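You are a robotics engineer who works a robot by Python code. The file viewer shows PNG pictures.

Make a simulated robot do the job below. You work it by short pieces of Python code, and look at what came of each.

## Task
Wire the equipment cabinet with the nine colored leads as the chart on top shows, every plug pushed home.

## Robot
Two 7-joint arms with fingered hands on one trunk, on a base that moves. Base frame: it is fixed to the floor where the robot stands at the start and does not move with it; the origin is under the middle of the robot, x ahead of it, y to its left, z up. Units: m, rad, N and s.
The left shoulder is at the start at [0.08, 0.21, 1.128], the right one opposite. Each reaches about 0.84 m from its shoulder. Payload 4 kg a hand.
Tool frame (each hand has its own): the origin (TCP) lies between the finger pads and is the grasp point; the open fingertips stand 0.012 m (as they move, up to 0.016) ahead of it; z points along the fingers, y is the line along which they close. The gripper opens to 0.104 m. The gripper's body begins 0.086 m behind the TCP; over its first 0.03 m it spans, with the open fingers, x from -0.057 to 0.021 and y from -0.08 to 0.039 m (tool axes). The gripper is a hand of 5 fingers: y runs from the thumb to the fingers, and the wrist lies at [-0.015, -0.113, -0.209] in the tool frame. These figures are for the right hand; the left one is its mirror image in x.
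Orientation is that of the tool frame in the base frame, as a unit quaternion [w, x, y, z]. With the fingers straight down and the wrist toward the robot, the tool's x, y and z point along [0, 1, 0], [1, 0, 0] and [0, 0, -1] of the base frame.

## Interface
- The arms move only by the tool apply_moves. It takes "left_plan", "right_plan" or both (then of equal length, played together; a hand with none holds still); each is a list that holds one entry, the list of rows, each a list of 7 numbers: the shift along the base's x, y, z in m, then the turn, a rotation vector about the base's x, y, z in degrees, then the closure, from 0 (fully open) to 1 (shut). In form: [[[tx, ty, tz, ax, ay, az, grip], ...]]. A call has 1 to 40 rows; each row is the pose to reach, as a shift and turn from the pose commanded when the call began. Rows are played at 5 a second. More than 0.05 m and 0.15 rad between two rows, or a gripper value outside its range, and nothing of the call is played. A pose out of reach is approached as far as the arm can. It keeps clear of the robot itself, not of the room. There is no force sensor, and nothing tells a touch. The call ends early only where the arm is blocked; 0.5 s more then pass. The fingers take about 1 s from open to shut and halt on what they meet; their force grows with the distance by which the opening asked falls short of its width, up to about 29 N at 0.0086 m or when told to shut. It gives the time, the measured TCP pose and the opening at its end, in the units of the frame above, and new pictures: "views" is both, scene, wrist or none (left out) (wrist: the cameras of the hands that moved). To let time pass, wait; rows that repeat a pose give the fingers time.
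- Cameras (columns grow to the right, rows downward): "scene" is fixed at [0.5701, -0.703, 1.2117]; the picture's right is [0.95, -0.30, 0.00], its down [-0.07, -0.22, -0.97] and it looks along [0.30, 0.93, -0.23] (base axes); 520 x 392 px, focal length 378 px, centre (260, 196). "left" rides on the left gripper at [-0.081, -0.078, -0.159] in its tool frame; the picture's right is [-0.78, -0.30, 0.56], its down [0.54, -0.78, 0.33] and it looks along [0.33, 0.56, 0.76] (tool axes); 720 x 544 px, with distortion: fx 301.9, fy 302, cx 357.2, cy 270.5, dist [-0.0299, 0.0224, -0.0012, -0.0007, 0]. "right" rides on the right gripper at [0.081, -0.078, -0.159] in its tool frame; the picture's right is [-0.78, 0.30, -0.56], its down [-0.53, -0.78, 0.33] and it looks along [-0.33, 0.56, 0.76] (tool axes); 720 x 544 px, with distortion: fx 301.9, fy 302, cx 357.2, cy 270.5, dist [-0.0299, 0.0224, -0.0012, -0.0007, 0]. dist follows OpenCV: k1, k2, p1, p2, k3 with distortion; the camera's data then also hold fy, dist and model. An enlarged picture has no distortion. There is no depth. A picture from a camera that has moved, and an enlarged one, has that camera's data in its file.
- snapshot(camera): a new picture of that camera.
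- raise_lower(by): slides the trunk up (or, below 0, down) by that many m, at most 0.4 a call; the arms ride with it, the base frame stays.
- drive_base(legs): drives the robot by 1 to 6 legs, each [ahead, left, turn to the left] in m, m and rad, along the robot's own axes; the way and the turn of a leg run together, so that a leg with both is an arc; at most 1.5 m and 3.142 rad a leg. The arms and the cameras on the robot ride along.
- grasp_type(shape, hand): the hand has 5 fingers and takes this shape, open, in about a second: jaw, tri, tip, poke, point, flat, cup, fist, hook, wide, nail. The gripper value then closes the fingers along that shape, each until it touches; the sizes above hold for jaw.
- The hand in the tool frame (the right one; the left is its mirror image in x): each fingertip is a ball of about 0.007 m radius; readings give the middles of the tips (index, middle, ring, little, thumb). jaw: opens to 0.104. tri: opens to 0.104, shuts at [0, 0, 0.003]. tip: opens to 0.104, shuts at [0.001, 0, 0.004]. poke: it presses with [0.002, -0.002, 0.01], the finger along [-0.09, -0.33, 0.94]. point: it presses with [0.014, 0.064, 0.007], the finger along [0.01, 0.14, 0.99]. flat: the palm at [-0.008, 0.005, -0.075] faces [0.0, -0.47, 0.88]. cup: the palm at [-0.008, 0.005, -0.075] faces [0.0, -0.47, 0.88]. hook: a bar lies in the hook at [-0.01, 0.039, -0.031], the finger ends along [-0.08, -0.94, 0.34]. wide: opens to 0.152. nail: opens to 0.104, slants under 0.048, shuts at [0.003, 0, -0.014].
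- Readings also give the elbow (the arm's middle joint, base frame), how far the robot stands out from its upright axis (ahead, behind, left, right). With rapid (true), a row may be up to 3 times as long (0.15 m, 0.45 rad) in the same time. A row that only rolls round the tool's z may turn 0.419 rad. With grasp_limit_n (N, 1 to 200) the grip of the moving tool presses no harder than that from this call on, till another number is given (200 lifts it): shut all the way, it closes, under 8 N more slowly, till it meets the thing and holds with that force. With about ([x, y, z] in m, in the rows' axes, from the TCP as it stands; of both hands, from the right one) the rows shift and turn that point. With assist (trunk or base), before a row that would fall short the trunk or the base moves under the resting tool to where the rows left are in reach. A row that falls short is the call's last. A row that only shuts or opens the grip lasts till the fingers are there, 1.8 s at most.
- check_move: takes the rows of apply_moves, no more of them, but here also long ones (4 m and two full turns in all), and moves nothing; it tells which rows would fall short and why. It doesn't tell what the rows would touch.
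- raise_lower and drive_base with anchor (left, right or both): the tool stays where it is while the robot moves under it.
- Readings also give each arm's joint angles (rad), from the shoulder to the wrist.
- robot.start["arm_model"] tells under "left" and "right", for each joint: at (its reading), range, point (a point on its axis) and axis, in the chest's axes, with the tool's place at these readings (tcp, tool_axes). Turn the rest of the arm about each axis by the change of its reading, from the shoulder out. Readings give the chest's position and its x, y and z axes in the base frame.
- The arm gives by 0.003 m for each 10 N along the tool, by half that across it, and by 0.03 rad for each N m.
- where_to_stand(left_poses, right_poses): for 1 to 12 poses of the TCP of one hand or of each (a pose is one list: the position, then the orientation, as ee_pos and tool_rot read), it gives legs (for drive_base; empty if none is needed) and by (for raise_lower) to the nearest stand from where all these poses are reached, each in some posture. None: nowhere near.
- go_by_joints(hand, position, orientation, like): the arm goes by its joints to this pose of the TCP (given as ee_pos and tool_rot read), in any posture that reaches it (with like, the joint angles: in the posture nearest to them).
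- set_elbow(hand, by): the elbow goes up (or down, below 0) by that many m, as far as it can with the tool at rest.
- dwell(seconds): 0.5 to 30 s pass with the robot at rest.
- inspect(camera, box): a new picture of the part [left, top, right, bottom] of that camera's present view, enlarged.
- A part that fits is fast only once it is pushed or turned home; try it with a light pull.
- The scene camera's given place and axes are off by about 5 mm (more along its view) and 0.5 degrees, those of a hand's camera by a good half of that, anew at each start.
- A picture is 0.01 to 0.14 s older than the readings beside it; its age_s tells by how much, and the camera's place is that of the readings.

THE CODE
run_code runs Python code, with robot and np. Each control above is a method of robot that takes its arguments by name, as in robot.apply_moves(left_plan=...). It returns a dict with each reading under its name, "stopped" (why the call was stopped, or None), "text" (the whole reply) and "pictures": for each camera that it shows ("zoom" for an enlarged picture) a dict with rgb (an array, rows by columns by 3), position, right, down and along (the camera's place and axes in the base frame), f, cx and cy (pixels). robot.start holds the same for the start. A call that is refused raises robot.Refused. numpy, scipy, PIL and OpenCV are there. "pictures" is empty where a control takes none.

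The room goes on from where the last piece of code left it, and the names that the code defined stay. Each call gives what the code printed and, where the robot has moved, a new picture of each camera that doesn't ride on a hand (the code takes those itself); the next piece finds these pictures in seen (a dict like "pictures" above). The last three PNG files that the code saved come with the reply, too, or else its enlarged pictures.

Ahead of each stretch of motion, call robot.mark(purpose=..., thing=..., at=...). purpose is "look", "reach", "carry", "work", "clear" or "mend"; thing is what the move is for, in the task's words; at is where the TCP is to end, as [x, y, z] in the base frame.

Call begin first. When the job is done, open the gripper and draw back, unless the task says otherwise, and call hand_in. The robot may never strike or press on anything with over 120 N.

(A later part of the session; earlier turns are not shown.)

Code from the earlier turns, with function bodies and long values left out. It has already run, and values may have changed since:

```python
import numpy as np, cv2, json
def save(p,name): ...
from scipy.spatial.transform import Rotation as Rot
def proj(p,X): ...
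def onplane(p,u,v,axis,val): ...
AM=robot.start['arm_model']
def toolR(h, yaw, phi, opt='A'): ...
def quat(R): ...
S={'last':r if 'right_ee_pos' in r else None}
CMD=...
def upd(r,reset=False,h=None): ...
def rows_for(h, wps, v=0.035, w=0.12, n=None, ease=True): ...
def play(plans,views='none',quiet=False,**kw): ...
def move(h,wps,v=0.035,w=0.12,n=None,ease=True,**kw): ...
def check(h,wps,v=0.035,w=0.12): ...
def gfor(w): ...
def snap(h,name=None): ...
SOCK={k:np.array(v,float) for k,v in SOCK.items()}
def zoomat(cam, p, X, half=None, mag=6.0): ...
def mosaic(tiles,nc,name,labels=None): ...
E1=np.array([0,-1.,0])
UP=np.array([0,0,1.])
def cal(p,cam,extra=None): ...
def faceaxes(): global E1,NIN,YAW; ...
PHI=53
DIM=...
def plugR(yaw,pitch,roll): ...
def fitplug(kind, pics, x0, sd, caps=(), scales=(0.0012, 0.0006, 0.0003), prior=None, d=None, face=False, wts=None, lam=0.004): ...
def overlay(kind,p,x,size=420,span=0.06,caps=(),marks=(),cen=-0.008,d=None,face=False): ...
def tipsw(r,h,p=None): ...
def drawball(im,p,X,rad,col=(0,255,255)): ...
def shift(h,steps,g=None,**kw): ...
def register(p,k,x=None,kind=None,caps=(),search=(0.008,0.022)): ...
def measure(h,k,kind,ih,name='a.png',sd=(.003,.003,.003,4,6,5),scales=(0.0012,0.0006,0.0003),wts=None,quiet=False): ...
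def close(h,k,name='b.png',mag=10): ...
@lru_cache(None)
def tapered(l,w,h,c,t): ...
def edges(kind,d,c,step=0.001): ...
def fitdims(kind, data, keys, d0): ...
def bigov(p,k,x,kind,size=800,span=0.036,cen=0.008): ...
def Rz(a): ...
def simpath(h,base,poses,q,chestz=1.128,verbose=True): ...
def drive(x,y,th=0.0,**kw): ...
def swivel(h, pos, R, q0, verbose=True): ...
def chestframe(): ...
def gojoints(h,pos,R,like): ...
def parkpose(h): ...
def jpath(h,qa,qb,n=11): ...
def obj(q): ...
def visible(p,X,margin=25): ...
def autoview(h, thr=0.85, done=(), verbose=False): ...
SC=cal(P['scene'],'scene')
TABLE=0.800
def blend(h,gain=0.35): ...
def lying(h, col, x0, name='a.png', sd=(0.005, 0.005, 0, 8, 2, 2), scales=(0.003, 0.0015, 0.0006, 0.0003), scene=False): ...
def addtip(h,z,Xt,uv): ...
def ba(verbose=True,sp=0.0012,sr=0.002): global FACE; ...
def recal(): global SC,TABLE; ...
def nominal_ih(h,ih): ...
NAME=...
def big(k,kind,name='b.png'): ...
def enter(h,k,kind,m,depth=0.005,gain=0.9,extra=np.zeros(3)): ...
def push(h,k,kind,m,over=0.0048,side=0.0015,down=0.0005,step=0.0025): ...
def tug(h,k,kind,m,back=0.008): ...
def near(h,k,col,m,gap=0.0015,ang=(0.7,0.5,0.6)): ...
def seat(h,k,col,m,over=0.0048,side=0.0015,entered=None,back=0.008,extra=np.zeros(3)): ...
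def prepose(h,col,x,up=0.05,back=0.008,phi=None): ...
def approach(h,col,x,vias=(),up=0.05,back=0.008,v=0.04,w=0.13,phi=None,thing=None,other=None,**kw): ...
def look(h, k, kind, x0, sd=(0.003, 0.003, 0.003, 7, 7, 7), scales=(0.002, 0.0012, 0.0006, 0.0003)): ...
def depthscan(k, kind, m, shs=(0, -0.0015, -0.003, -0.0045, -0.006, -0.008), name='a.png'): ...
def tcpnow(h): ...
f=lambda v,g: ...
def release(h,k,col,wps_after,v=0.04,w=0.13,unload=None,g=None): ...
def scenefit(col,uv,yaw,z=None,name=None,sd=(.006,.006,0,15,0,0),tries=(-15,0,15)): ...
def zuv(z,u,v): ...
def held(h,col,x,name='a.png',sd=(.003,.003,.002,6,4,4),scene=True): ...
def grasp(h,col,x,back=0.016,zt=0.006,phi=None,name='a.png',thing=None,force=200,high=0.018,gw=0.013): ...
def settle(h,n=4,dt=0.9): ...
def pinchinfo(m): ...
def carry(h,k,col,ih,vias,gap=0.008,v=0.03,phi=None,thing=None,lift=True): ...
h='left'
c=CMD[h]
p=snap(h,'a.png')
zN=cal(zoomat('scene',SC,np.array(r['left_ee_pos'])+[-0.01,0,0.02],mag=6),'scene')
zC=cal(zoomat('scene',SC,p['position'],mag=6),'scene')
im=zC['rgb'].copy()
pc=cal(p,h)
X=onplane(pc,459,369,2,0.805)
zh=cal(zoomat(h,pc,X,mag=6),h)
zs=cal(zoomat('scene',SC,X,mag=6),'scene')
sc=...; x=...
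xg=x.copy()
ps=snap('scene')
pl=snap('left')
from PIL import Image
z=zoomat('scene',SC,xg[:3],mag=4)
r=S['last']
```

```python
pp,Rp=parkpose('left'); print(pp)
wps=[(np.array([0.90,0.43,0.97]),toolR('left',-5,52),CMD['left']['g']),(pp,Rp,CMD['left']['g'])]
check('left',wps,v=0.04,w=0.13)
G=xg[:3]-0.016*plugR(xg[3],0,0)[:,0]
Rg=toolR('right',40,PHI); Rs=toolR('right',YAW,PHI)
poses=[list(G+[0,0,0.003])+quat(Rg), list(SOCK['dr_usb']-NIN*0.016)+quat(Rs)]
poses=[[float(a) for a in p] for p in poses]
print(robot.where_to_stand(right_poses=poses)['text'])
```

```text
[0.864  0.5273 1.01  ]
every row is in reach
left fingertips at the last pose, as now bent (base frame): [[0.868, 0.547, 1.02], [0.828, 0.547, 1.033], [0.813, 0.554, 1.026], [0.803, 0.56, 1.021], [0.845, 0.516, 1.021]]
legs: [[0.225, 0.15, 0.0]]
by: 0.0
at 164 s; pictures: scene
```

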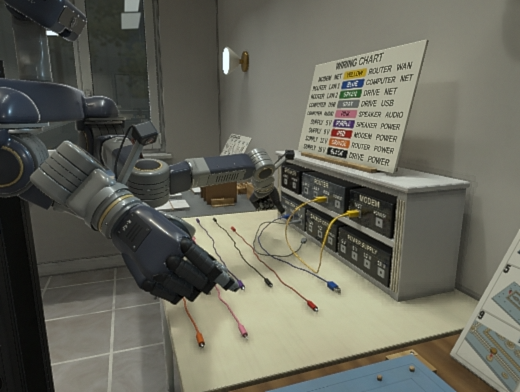

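```python
q0=np.array(S['last']['right_joint angles'])
print(np.array(AM['right']['range']).T)
for base in [(0.32,0.45,0),(0.34,0.45,0),(0.34,0.42,8),(0.34,0.48,5),(0.36,0.42,0)]:
    pk=np.array([base[0],base[1],0])+Rz(base[2])@np.array([0.45,-0.42,1.01]); Rk=toolR('right',base[2]+20,40)
    path=[(pk,Rk)]
    wp=[(pk,Rk),(np.array([0.84,0.30,0.99]),toolR('right',30,48)),(np.array([0.98,0.37,0.90]),toolR('right',40,53)),(G+[0,0,0.003],Rg),(G+[-0.03,0.01,0.04],toolR('right',15,53)),(SOCK['dr_usb']-NIN*0.016,Rs)]
    print(base); q=q0
    for i in range(len(wp)-1):
        seg=[(wp[i][0]*(1-t)+wp[i+1][0]*t,Rot.from_rotvec(t*Rot.from_matrix(wp[i+1][1]@wp[i][1].T).as_rotvec()).as_matrix()@wp[i][1]) for t in(0.25,0.5,0.75)]
        q,w_,e_=simpath('right',base,seg,q,verbose=False); q,_,_=simpath('right',base,[wp[i+1]],q)
```

```text
[[-1.8675 -1.1519 -2.5656  0.0349 -2.8623 -2.0071 -3.002 ]
 [ 1.8675  2.1642  2.5656  2.5656  2.8623  2.0071  3.002 ]]
(0.32, 0.45, 0)
[0.84 0.3  0.99] err 0.0000 margin 0.47 [-1.29  1.12  1.25  2.09 -1.   -1.16  0.65] elbow [0.454 0.501 0.993] rel [0.13 0.05]
[0.98 0.37 0.9 ] err 0.0000 margin 0.93 [-0.93  0.97  1.07  1.43 -0.85 -1.01  0.88] elbow [0.528 0.444 0.951] rel [ 0.21 -0.01]
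[1.031 0.346 0.808] err 0.0000 margin 1.06 [-0.7   0.86  0.96  1.1  -0.76 -0.78  1.  ] elbow [0.556 0.393 0.924] rel [ 0.24 -0.06]
[1.001 0.356 0.845] err 0.0000 margin 0.94 [-0.85  0.94  0.91  1.08 -1.3  -1.07  1.71] elbow [0.541 0.425 0.941] rel [ 0.22 -0.03]
[1.041 0.353 0.844] err 0.0000 margin 0.58 [-0.63  1.1   0.74  0.62 -1.46 -1.21  2.13] elbow [0.601 0.404 0.981] rel [ 0.28 -0.05]
(0.34, 0.45, 0)
[0.84 0.3  0.99] err 0.0000 margin 0.40 [-1.35  1.1   1.26  2.16 -1.01 -1.18  0.64] elbow [0.458 0.502 0.988] rel [0.12 0.05]
[0.98 0.37 0.9 ] err 0.0000 margin 0.88 [-0.99  0.92  1.07  1.52 -0.83 -1.05  0.87] elbow [0.532 0.443 0.94 ] rel [ 0.19 -0.01]
[1.031 0.346 0.808] err 0.0000 margin 1.11 [-0.76  0.8   0.96  1.2  -0.72 -0.82  1.  ] elbow [0.558 0.393 0.911] rel [ 0.22 -0.06]
[1.001 0.356 0.845] err 0.0000 margin 0.92 [-0.91  0.89  0.94  1.18 -1.28 -1.09  1.68] elbow [0.543 0.427 0.931] rel [ 0.2  -0.02]
[1.041 0.353 0.844] err 0.0000 margin 0.73 [-0.72  1.05  0.82  0.77 -1.48 -1.21  2.06] elbow [0.6   0.417 0.968] rel [ 0.26 -0.03]
(0.34, 0.42, 8)
[0.84 0.3  0.99] err 0.0000 margin 0.33 [-1.36  1.1   1.28  2.23 -1.1  -1.17  0.71] elbow [0.446 0.487 0.988] rel [0.11 0.05]
[0.98 0.37 0.9 ] err 0.0000 margin 0.89 [-0.98  0.92  1.13  1.61 -0.87 -1.06  0.89] elbow [0.532 0.439 0.939] rel [ 0.19 -0.01]
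[1.031 0.346 0.808] err 0.0000 margin 1.12 [-0.75  0.76  1.03  1.31 -0.74 -0.85  1.02] elbow [0.558 0.387 0.903] rel [ 0.21 -0.06]
[1.001 0.356 0.845] err 0.0000 margin 0.90 [-0.9   0.87  1.01  1.27 -1.31 -1.11  1.68] elbow [0.544 0.422 0.927] rel [ 0.2  -0.03]
[1.041 0.353 0.844] err 0.0000 margin 0.77 [-0.7   1.02  0.89  0.89 -1.51 -1.23  2.04] elbow [0.6   0.418 0.96 ] rel [ 0.26 -0.04]
(0.34, 0.48, 5)
[0.84 0.3  0.99] err 0.0000 margin 0.30 [-1.22  1.22  1.36  2.26 -0.92 -1.15  0.39] elbow [0.491 0.552 1.023] rel [0.16 0.06]
[0.98 0.37 0.9 ] err 0.0000 margin 0.93 [-0.93  0.96  1.22  1.64 -0.77 -1.03  0.67] elbow [0.546 0.493 0.952] rel [ 0.21 -0.01]
[1.031 0.346 0.808] err 0.0000 margin 1.16 [-0.69  0.77  1.07  1.32 -0.61 -0.84  0.82] elbow [0.568 0.43  0.906] rel [ 0.22 -0.07]
[1.001 0.356 0.845] err 0.0000 margin 0.96 [-0.87  0.85  1.04  1.34 -1.22 -1.05  1.54] elbow [0.548 0.465 0.923] rel [ 0.21 -0.03]
[1.041 0.353 0.844] err 0.0000 margin 0.85 [-0.69  0.99  0.93  0.98 -1.46 -1.16  1.92] elbow [0.598 0.459 0.954] rel [ 0.26 -0.04]
(0.36, 0.42, 0)
[0.84 0.3  0.99] err 0.0000 margin 0.38 [-1.45  0.97  1.17  2.18 -1.08 -1.28  0.83] elbow [0.449 0.453 0.953] rel [0.09 0.03]
[0.98 0.37 0.9 ] err 0.0000 margin 0.83 [-1.04  0.84  0.96  1.55 -0.84 -1.13  1.02] elbow [0.534 0.403 0.92 ] rel [ 0.17 -0.02]
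[1.031 0.346 0.808] err 0.0000 margin 1.04 [-0.83  0.74  0.89  1.25 -0.74 -0.88  1.12] elbow [0.557 0.361 0.898] rel [ 0.2  -0.06]
[1.001 0.356 0.845] err 0.0000 margin 0.85 [-0.99  0.87  0.91  1.2  -1.29 -1.15  1.74] elbow [0.546 0.402 0.925] rel [ 0.19 -0.02]
[1.041 0.353 0.844] err 0.0000 margin 0.75 [-0.8   1.04  0.83  0.8  -1.5  -1.26  2.1 ] elbow [0.603 0.401 0.966] rel [ 0.24 -0.02]
at 164 s; pictures: none, as the robot has not moved
```

```python
robot.mark(purpose='mend',thing='gray lead plug: make room for the right hand',at=[float(a) for a in pp])
r=move('left',wps,v=0.04,w=0.13)
robot.mark(purpose='mend',thing='gray lead plug',at=[float(a) for a in G])
r=drive(0.34,0.46,np.radians(3))
print(r['right_ee_pos'],r['left_ee_pos'],r['right_joint angles'],r['right_elbow'])
xg=scenefit('gray',proj(SC,xg[:3]-0.012*plugR(xg[3],0,0)[:,0])[0],xg[3],tries=(-8,0,8)); Image.fromarray(S['ov']).save('a.png')
```

```text
left t 166.7 stopped None pos [0.8655 0.526  1.01  ] pos-cmd mm [ 1.5 -1.3 -0. ] rot deg [-0.22  0.06  0.14] w 0.0238
   tips [-0.0017, 0.0186, -0.0141] [-0.0028, -0.0201, -0.015] q [-0.356, 1.569, 1.546, 2.215, -0.555, -1.466, -0.374] elbow [0.6855, 0.2327, 1.1272] chest [0.3244, 0.2388, 1.1274]
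   > left joints allow a turn about the tool's z of: [0.873, -2.443]
base [0.34, 0.455, 0.055] None
[0.8144, 0.0651, 1.0107] [0.7699, 0.8945, 1.0106] [-0.255, 1.009, 1.22, 2.222, -0.258, -1.695, 0.145] [0.6614, 0.3429, 0.9632]
gray [ 1.0395  0.3615  0.8045 59.9525  0.      0.    ] 0.71
at 169 s; pictures: scene, a.png
```

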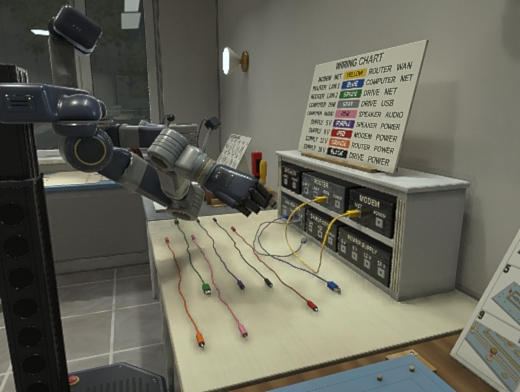

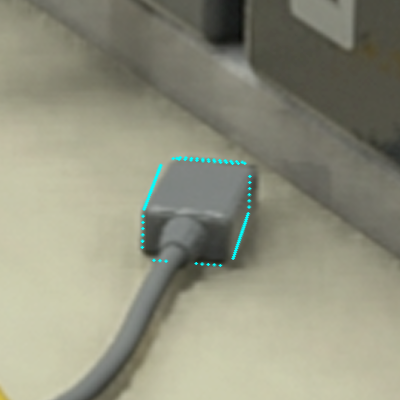

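```python
h='right'; xg[3]=58; g=gfor(0.028)
Rg=toolR(h,40,PHI); a40=plugR(40,0,0)[:,0]
pre=G-a40*0.012-Rg[:,1]*0.014; pre[2]=TABLE+0.006+0.045
wps=[(np.array([0.86,0.30,0.99]),toolR(h,30,48),g),(np.array([0.975,0.375,0.915]),toolR(h,38,53),g),(pre,Rg,g)]
rr=check(h,wps,v=0.04,w=0.13)
robot.mark(purpose='mend',thing='gray lead plug',at=[float(a) for a in G])
r=move(h,wps,v=0.04,w=0.13)
x1=lying(h,'gray',xg,sd=(.004,.004,0,8,2,2))
save(S['ly']['p'],'b.png')
z=zoomat('scene',SC,xg[:3]+[-0.03,0,0.04],mag=4); save(z,'c.png')
```

```text
every row is in reach
right fingertips at the last pose, as now bent (base frame): [[1.027, 0.334, 0.847], [0.982, 0.329, 0.882], [0.966, 0.32, 0.879], [0.955, 0.313, 0.878], [0.998, 0.368, 0.848]]
right t 172.3 stopped None pos [1.0132 0.35   0.849 ] pos-cmd mm [ 0.5  1.  -1.5] rot deg [ 0.21  0.13 -0.22] w 0.0278
   tips [0.001, 0.0213, 0.0038] [0.0005, -0.0221, 0.0033] q [-0.808, 0.813, 1.028, 1.419, -0.691, -0.963, 0.888] elbow [0.5585, 0.4195, 0.9148] chest [0.3433, 0.4559, 1.1267]
   > right joints allow a turn about the tool's z of: [2.443, -3.84]
gray lying [ 1.0407  0.3601  0.8045 57.5733 -1.0173  0.4388] fit 0.64 moved [ 1.2 -1.4  0. ]
at 172 s; pictures: scene, a.png, b.png, c.png
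```

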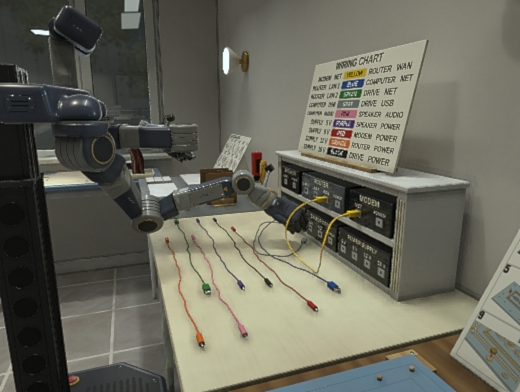

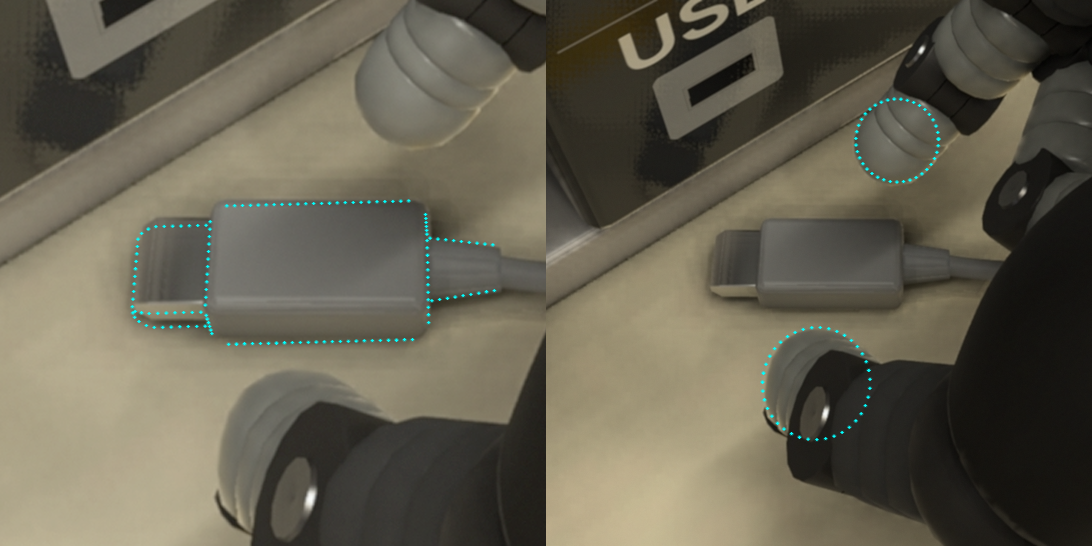

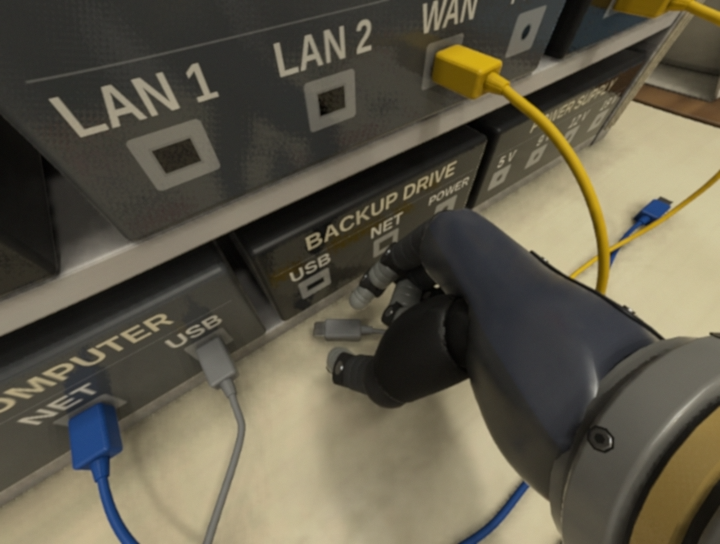

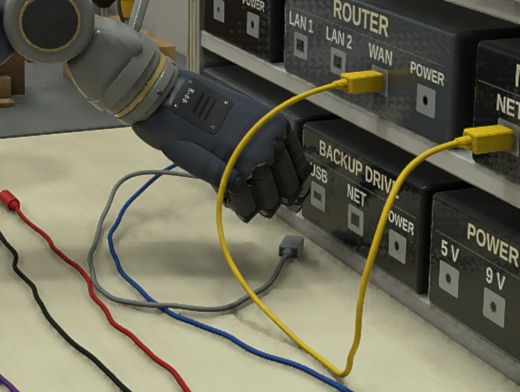

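```python
xg=x1.copy(); xg[:2]=(x1[:2]*2+np.array([1.0395,0.3605]))/3
G=xg[:3]-0.015*plugR(xg[3],0,0)[:,0]; G[2]=TABLE+0.0068
Rg=toolR(h,42,PHI); Tg=G-Rg@np.array([0,0,0.003]); g=gfor(0.027)
robot.mark(purpose='mend',thing='gray lead plug',at=[float(v) for v in Tg])
rows=rows_for(h,[(Tg+[0,0,0.016]-Rg[:,1]*0.002,Rg,g),(Tg-Rg[:,1]*0.001,Rg,g)],v=0.016); rows+=[rows[-1][:6]+[gfor(0.021)],rows[-1][:6]+[1.0]]
r=play({h:rows},grasp_limit_n=4)
print([t.round(4) for t in tipsw(r,h)])
x0=xg.copy(); x0[3]=47; x0[:2]=G[:2]+0.015*plugR(47,0,0)[:2,0]
IH=held(h,'gray',x0,sd=(.003,.003,.002,8,4,4))
```

```text
right t 174.4 stopped None pos [1.0296 0.3458 0.8106] pos-cmd mm [-0.7 -1.3  2. ] rot deg [-0.   -0.22 -0.02] w 0.0226
   tips [0.0012, 0.0144, 0.003] [0.0014, -0.0161, 0.0025] q [-0.738, 0.78, 1.026, 1.292, -0.627, -0.84, 0.864] elbow [0.5613, 0.4044, 0.9073] chest [0.3435, 0.4552, 1.128]
   > right joints allow a turn about the tool's z of: [1.92, -2.793]
[array([1.0413, 0.3369, 0.809 ]), array([1.0208, 0.3595, 0.8094])]
held [ 1.039   0.3605  0.8044 51.5485 -0.4543  1.2895] fit 0.76 in hand [ 0.0104 -0.0035  0.0149] pinch in plug axes [-14.9  -0.    4.1]
at 174 s; pictures: scene, a.png
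```

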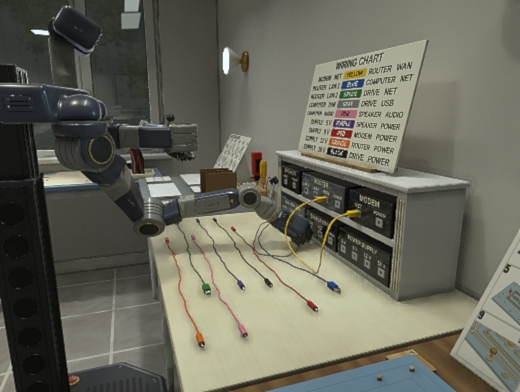

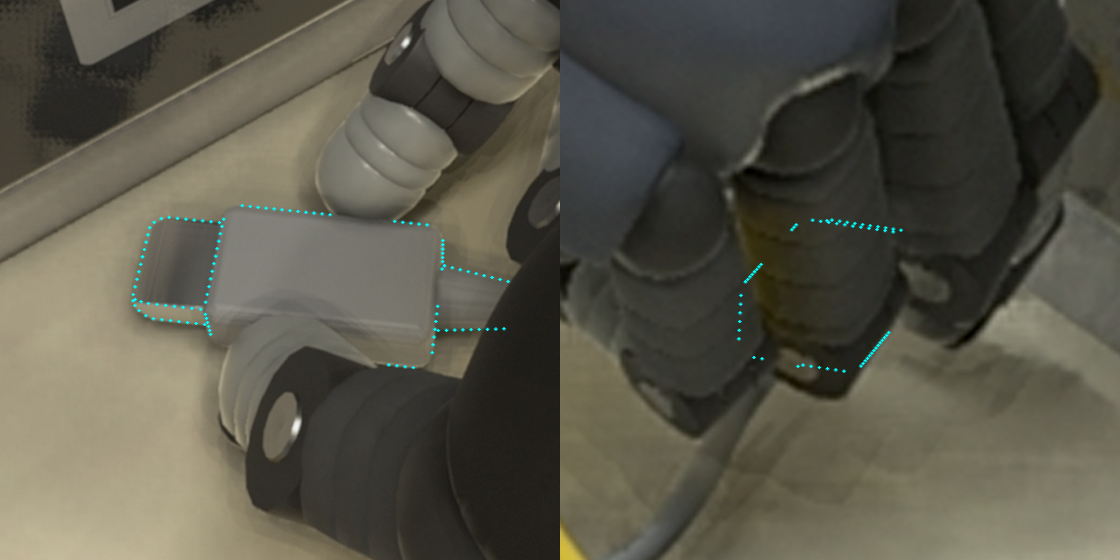

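```python
k='dr_usb'; kind='usb'; col='gray'; S['h']=h
Rp=toolR(h,YAW-5,PHI); a=Rp@IH[1][:,0]; Tp=SOCK[k]-NIN*0.008-a*DIM[kind]['l']-Rp@IH[0]; print(Tp)
c=CMD[h]; c0=c['p']; c['p']=c0+UP*0.006
wps=[(np.array([1.021,0.348,0.835]),toolR(h,25,PHI),1),(Tp,Rp,1)]
rows=[[0,0,0.003,0,0,0,1.],[0,0,0.006,0,0,0,1.]]+[r_[:2]+[r_[2]+0.006]+r_[3:] for r_ in rows_for(h,wps,v=0.03,w=0.12)]; c['p']=c0
rr=robot.check_move(right_plan=[rows]); print(rr['text'],len(rows))
if 'every row is in reach' in rr['text']:
    robot.mark(purpose='carry',thing='gray lead plug to '+NAME[k],at=[float(a) for a in Tp])
    r=play({h:rows}); blend(h); settle(h); m=measure(h,k,kind,IH,sd=(.003,.003,.003,7,7,6),scales=(0.002,0.0012,0.0006,0.0003)); pinchinfo(m); close(h,k,mag=6)
```

```text
[1.022  0.3492 0.8492]
every row is in reach
right fingertips at the last pose, as now bent (base frame): [[1.023, 0.335, 0.848], [0.983, 0.354, 0.887], [0.964, 0.358, 0.883], [0.953, 0.36, 0.881], [1.024, 0.365, 0.849]] 10
right t 176.9 stopped None pos [1.0214 0.3495 0.8503] pos-cmd mm [-0.6  0.3  1.1] rot deg [ 0.   -0.09 -0.01] w 0.0178
   tips [0.0012, 0.0144, 0.003] [0.0016, -0.0152, 0.0034] q [-0.775, 1.026, 0.925, 0.937, -1.541, -1.262, 2.049] elbow [0.5887, 0.4444, 0.9635] chest [0.3436, 0.4559, 1.1292]
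   > right joints allow a turn about the tool's z of: [1.222, -5.061]
reg 0.83 shift [-0.7  0.9 -0.6] fit 1.53 tip-socket mm: in -10.6 right 0.1 up -2.3 | shoulder in -20.1 | yaw 6.3 pitch -3.4 roll -3.2 | vs expected [-0.   0.1 -2.2]
  pinch in plug axes [-14.9  -0.3   5.2]
at 177 s; pictures: scene, a.png, b.png
```

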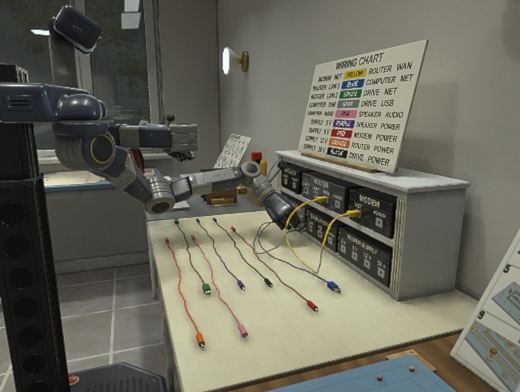

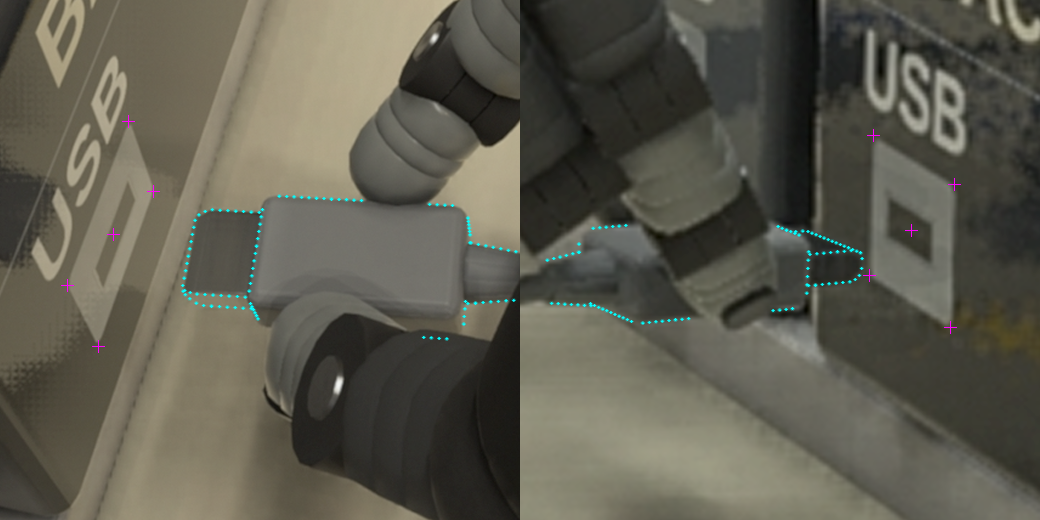

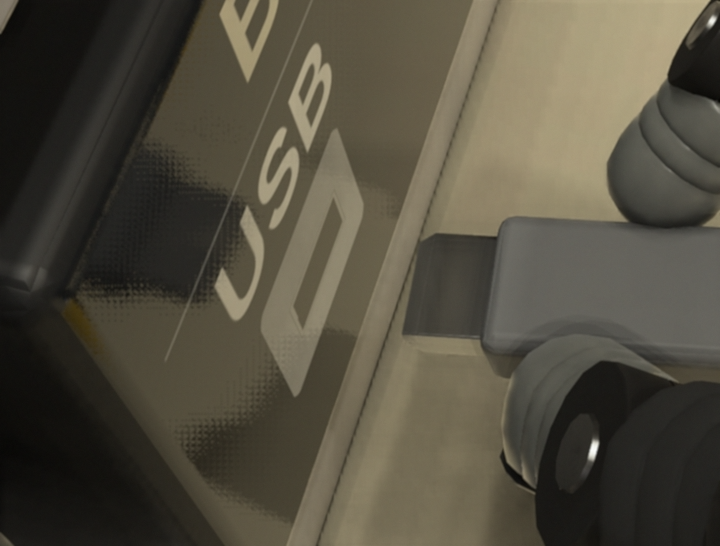

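```python
m=near(h,k,col,m,gap=0.0015,ang=(0.9,0.8,0.9)); pinchinfo(m); big(k,kind)
```

```text
align dT mm [8.5 2.8 1. ] turn [ 3.2 -2.4 -5.8]
right t 178.1 stopped None pos [1.0287 0.3519 0.8506] pos-cmd mm [-1.5 -0.2  0. ] rot deg [0.23 0.14 0.16] w 0.0183
   tips [0.0012, 0.0144, 0.003] [0.0027, -0.015, 0.002] q [-0.738, 1.079, 0.941, 0.838, -1.585, -1.29, 2.204] elbow [0.6001, 0.4487, 0.9775] chest [0.3436, 0.4551, 1.1292]
   > right joints allow a turn about the tool's z of: [1.047, -5.236]
reg 0.72 shift [-1.7 -1.9  0.2] fit 1.50 tip-socket mm: in -1.8 right 0.8 up 0.2 | shoulder in -11.4 | yaw -0.2 pitch -0.4 roll 2.3 | vs expected [-0.4 -0.1  1.4]
  pinch in plug axes [-14.5  -0.9   4.7]
at 178 s; pictures: scene, a.png, b.png
```

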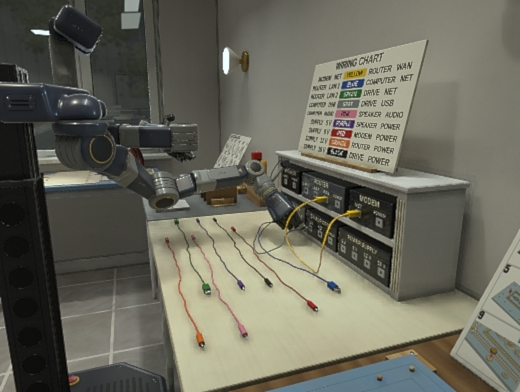

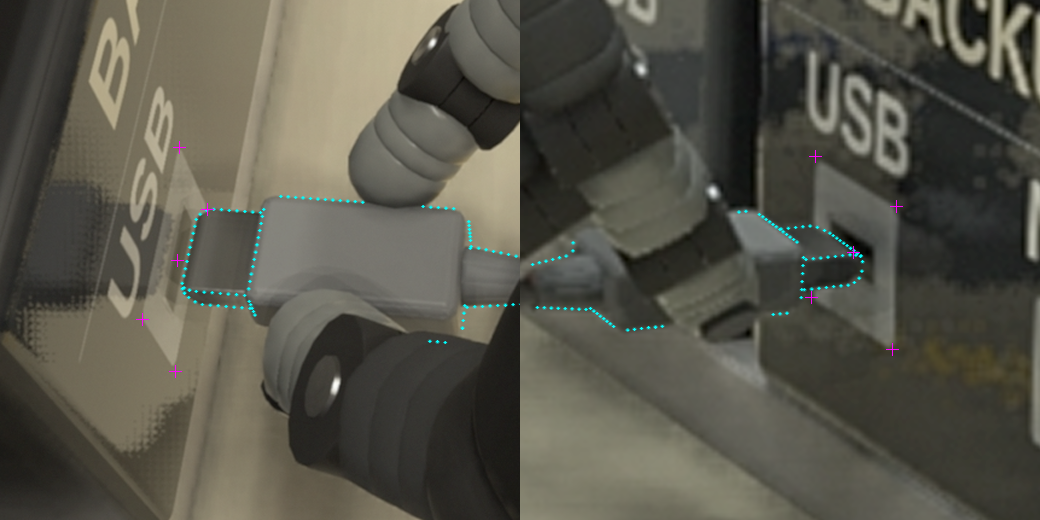

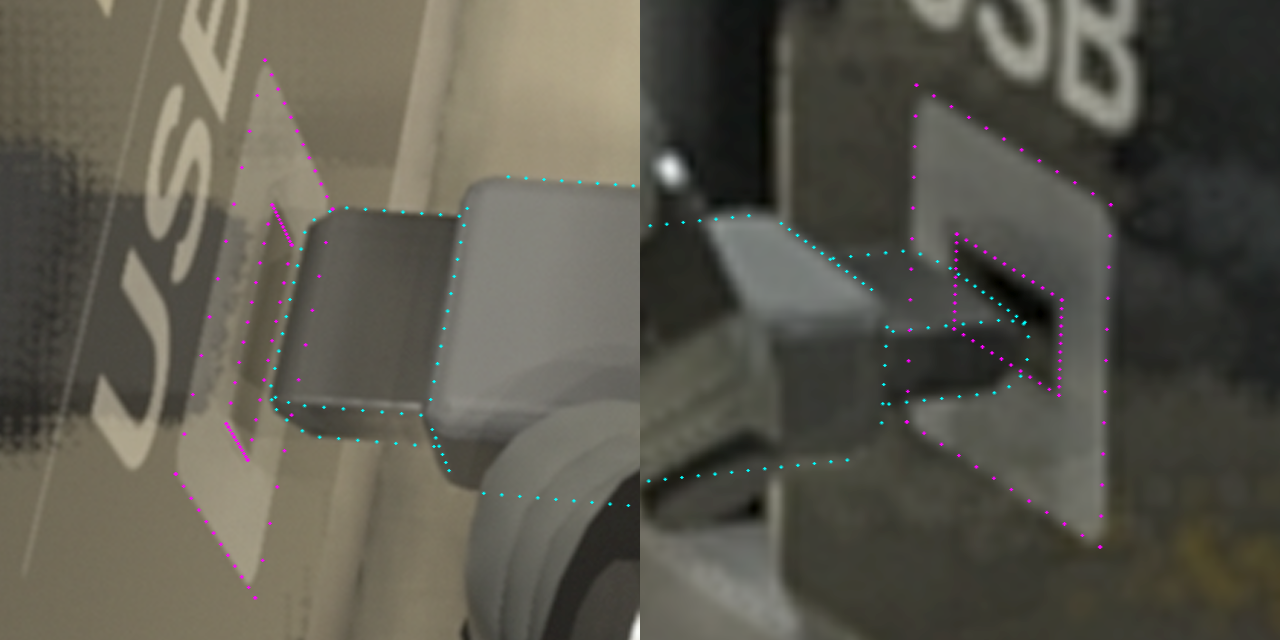

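```python
m=enter(h,k,kind,m,depth=0.006,gain=0.6); pinchinfo(m); close(h,k)
```

```text
right t 179.2 stopped None pos [1.037  0.3541 0.8515] pos-cmd mm [-1.   1.2  1.1] rot deg [0.12 0.05 0.12] w 0.0186
   tips [0.0012, 0.0144, 0.003] [0.0005, -0.0147, 0.0014] q [-0.709, 1.1, 0.929, 0.78, -1.593, -1.288, 2.229] elbow [0.6098, 0.4406, 0.9842] chest [0.3434, 0.4552, 1.1292]
   > right joints allow a turn about the tool's z of: [1.047, -5.236]
reg 0.60 shift [-1.7 -1.3  0. ] fit 1.39 tip-socket mm: in 1.2 right -0.4 up -0.1 | shoulder in -8.4 | yaw 0.8 pitch 1.2 roll 0.3 | vs expected [-4.5 -1.1 -1.9]
  pinch in plug axes [-10.8   0.3   6.5]
at 179 s; pictures: scene, a.png, b.png
```

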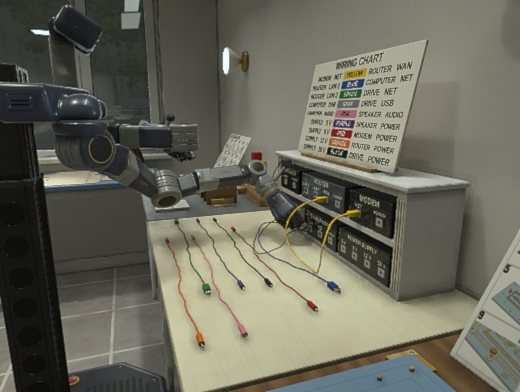

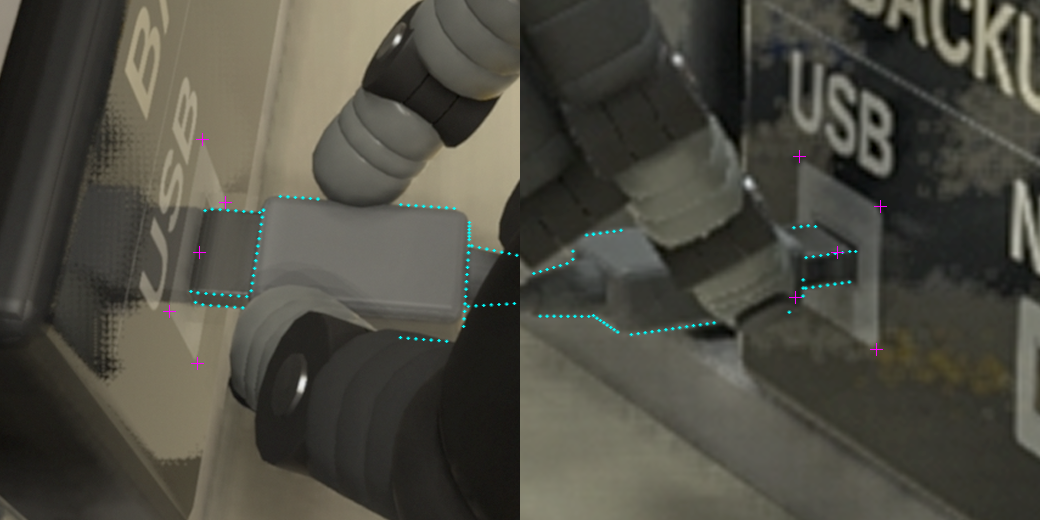

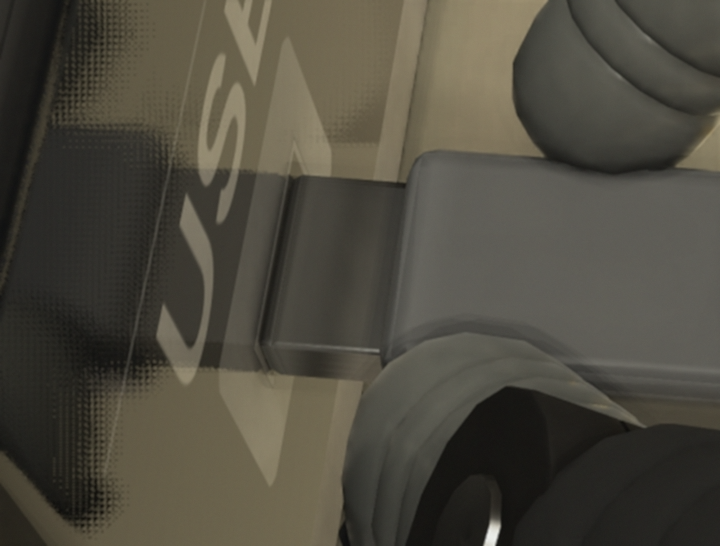

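```python
big(k,kind,'a.png')
z=close(h,k,'b.png',mag=16)
im=z['rgb'].astype(np.float32); im=np.clip((im-30)*2.2,0,255).astype(np.uint8); Image.fromarray(im).save('b.png')
zs=zoomat('scene',SC,SOCK[k]-NIN*0.003,mag=16); im=zs['rgb'].astype(np.float32); im=np.clip((im-15)*2.2,0,255).astype(np.uint8); Image.fromarray(cv2.resize(im,(1040,784),interpolation=cv2.INTER_CUBIC)).save('c.png')
```

```text
at 179 s; pictures: a.png, b.png, c.png
```

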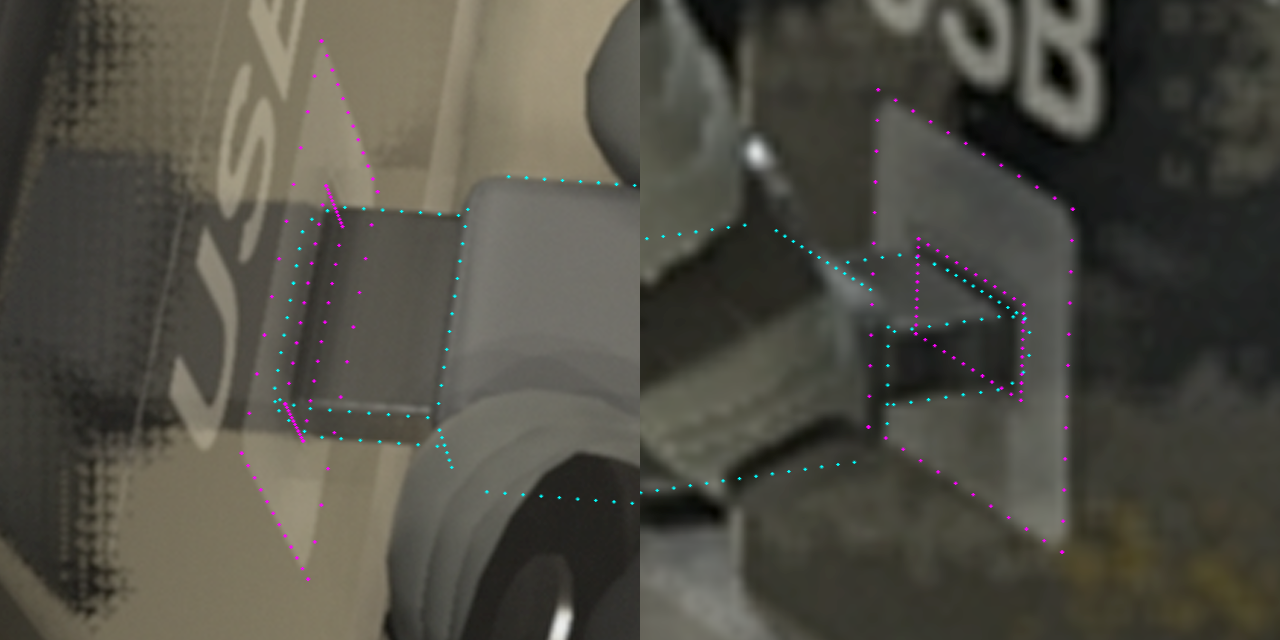

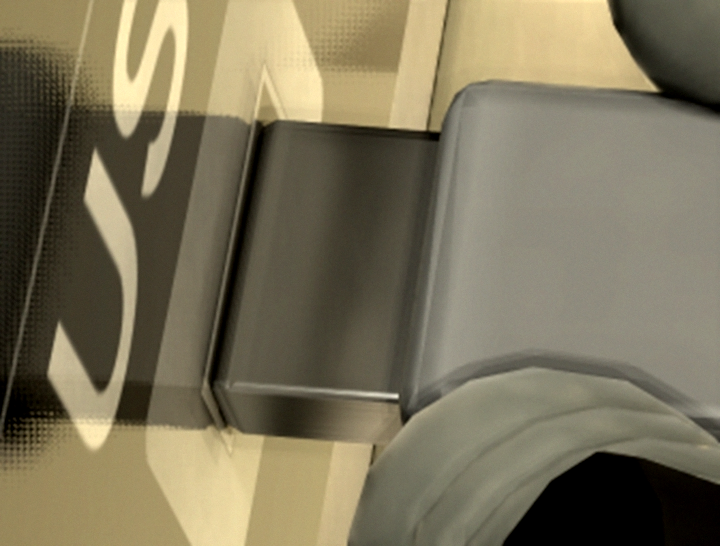

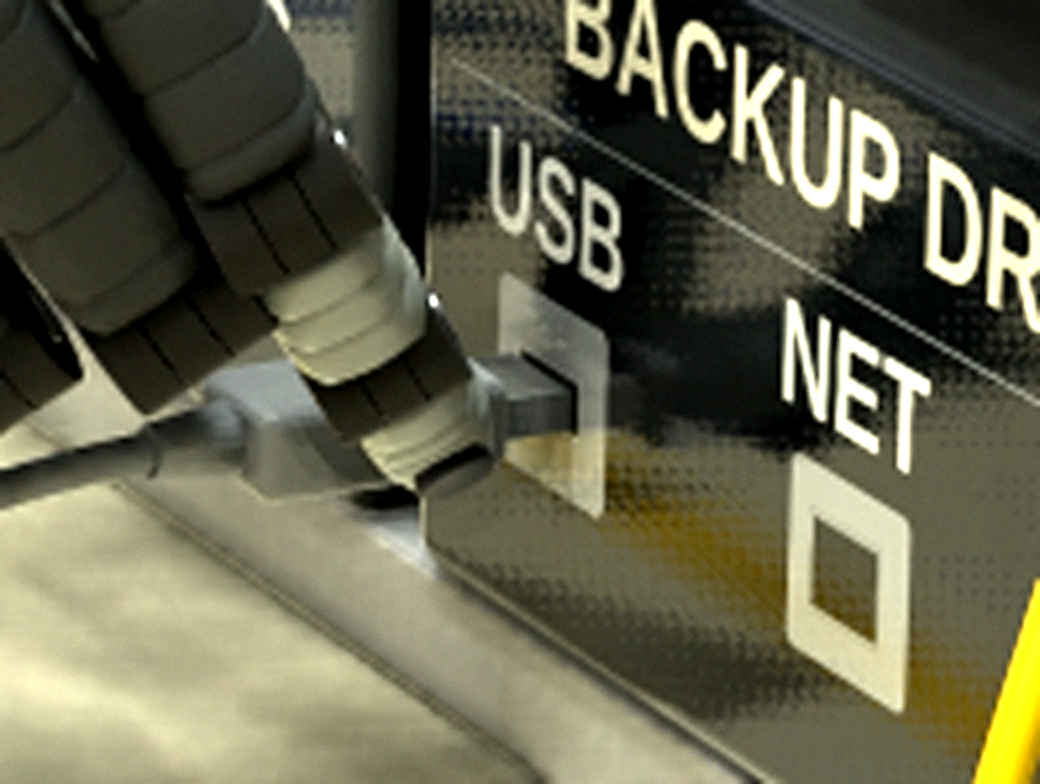

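```python
r=shift(h,[E1*0.0005-NIN*0.0002,E1*0.001-NIN*0.0002]); settle(h)
m=measure(h,k,kind,m['ih'],sd=(.002,.002,.002,4,4,4)); pinchinfo(m)
z=close(h,k,'b.png',mag=16)
im=z['rgb'].astype(np.float32); im=np.clip((im-30)*2.2,0,255).astype(np.uint8); Image.fromarray(im).save('b.png')
```

```text
right t 180.5 stopped None pos [1.0375 0.3508 0.8504] pos-cmd mm [-0.3 -1.1 -0. ] rot deg [0.08 0.04 0.23] w 0.0161
   tips [0.0014, 0.0143, 0.0041] [0.001, -0.0149, 0.0018] q [-0.709, 1.096, 0.929, 0.789, -1.588, -1.286, 2.22] elbow [0.6104, 0.4437, 0.98] chest [0.3434, 0.4552, 1.1292]
   > right joints allow a turn about the tool's z of: [1.047, -5.236]
reg 0.65 shift [-0.8  0.1 -0.2] fit 1.41 tip-socket mm: in 1.1 right -0.4 up -0.0 | shoulder in -8.5 | yaw 4.6 pitch 2.4 roll 2.0 | vs expected [ 0.2  1.2 -0.5]
  pinch in plug axes [-10.2  -0.1   6.8]
at 181 s; pictures: scene, a.png, b.png
```

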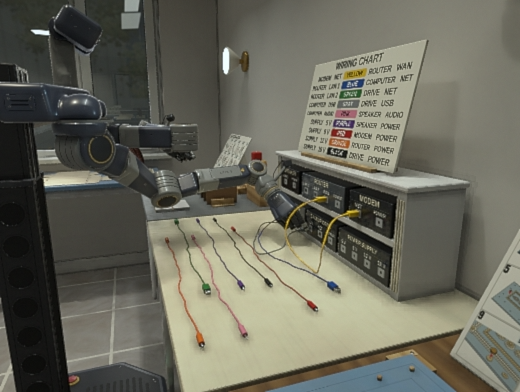

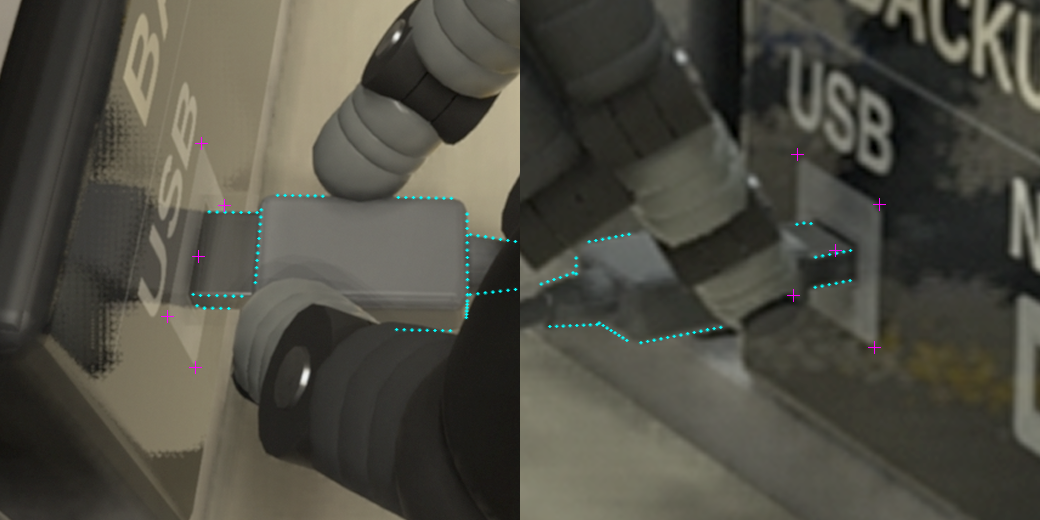

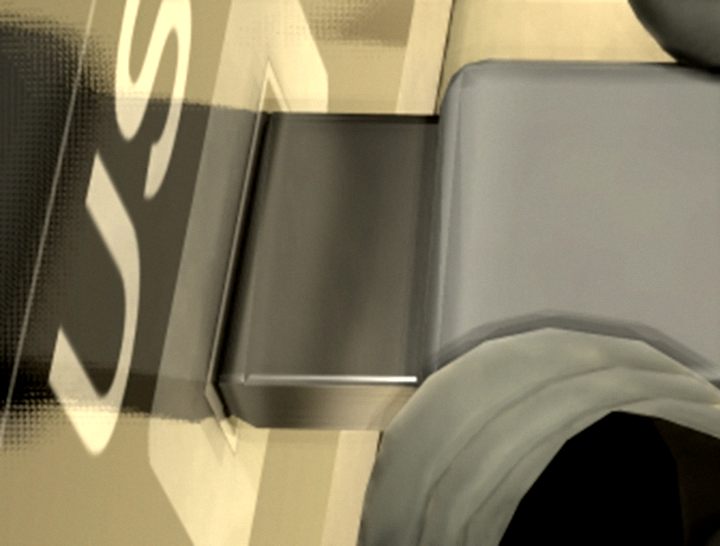

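```python
st=[(-0.0009,0.0003),(-0.0011,0.0007),(-0.0011,0.0007),(0.0002,0.0006),(0.0015,0.0003)]
r=shift(h,[NIN*a+E1*b for a,b in st]); settle(h)
m=measure(h,k,kind,m['ih'],sd=(.002,.002,.002,4,4,4)); pinchinfo(m)
def closeb(h,k,name='b.png',mag=14,lo=30,gain=2.0):
    z=close(h,k,name,mag=mag); im=z['rgb'].astype(np.float32); Image.fromarray(np.clip((im-lo)*gain,0,255).astype(np.uint8)).save(name); return z
z=closeb(h,k)
```

```text
right t 181.7 stopped None pos [1.0378 0.3508 0.8512] pos-cmd mm [-1.6 -0.9  0.8] rot deg [0.12 0.05 0.12] w 0.0164
   tips [0.0011, 0.0133, 0.0038] [0.001, -0.0149, 0.0018] q [-0.705, 1.096, 0.929, 0.789, -1.588, -1.285, 2.218] elbow [0.6104, 0.4437, 0.98] chest [0.3432, 0.4552, 1.1292]
   > right joints allow a turn about the tool's z of: [1.047, -5.236]
reg 0.65 shift [-0.6 -1.7  0.4] fit 1.41 tip-socket mm: in 1.0 right -0.2 up 0.1 | shoulder in -8.6 | yaw 6.0 pitch 2.5 roll -0.5 | vs expected [-0.4  1.   1.2]
  pinch in plug axes [-10.1  -0.4   5.7]
at 182 s; pictures: scene, a.png, b.png
```

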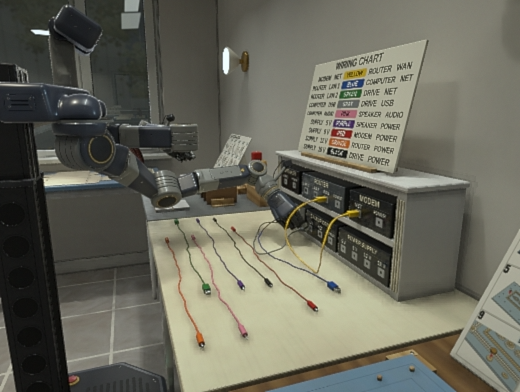

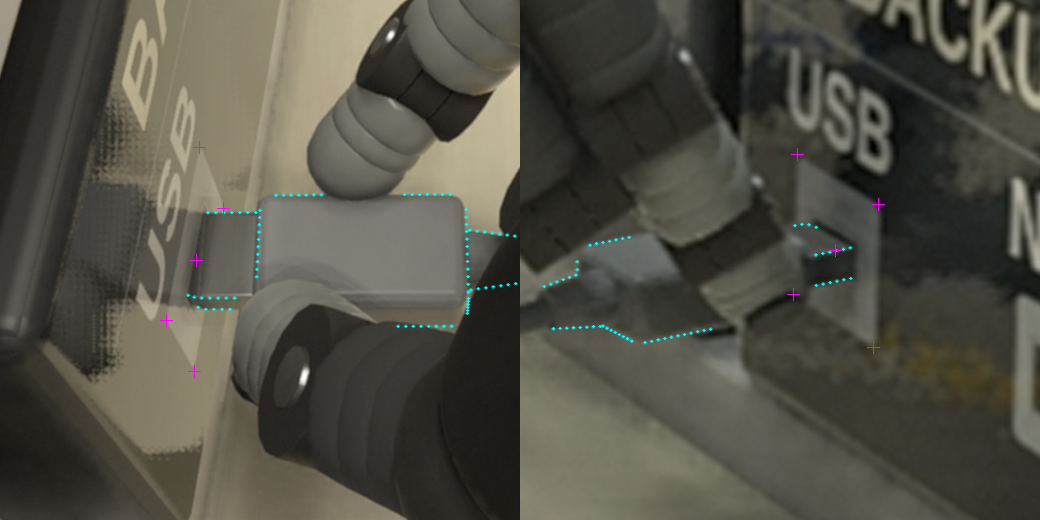

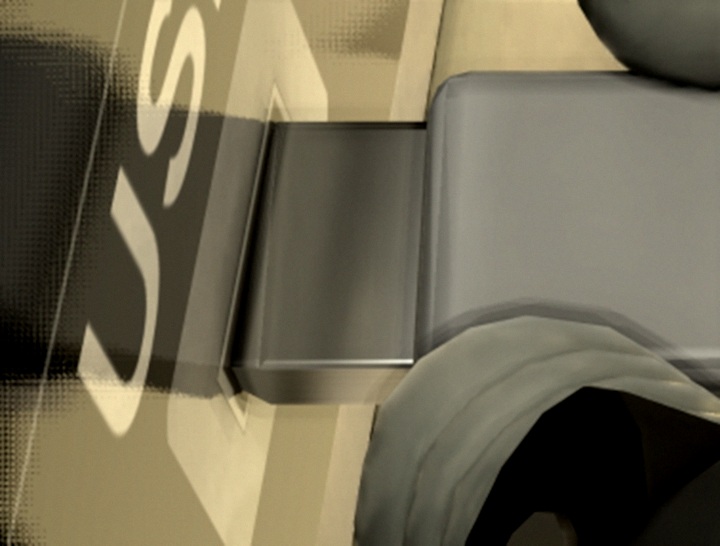

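```python
def avgzoom(cam,p,X,mag,n=6):
    zs=[zoomat(cam,p,X,mag=mag) for i in range(n)]; z=dict(zs[0]); z['rgb']=np.mean([a['rgb'].astype(np.float32) for a in zs],0); return z
zs=avgzoom('scene',SC,SOCK[k]-NIN*0.003,24)
im=np.clip((zs['rgb']-15)*2.2,0,255).astype(np.uint8); im=cv2.resize(im,(1040,784),interpolation=cv2.INTER_CUBIC); Image.fromarray(im).save('a.png')
pc=cal(m['p'],h); pc['position']=pc['position']+S['off']
zh=avgzoom(h,pc,SOCK[k]-NIN*0.003,20); im=np.clip((zh['rgb']-25)*2.0,0,255).astype(np.uint8); Image.fromarray(cv2.resize(im,(1080,816),interpolation=cv2.INTER_CUBIC)).save('b.png')
zs2=avgzoom('scene',SC,SOCK['pc_usb']-NIN*0.003,24)
print(m['x'])
```

```text
[ 1.0484  0.3523  0.8433  8.4644  2.4727 -0.4711]
at 182 s; pictures: a.png, b.png
```

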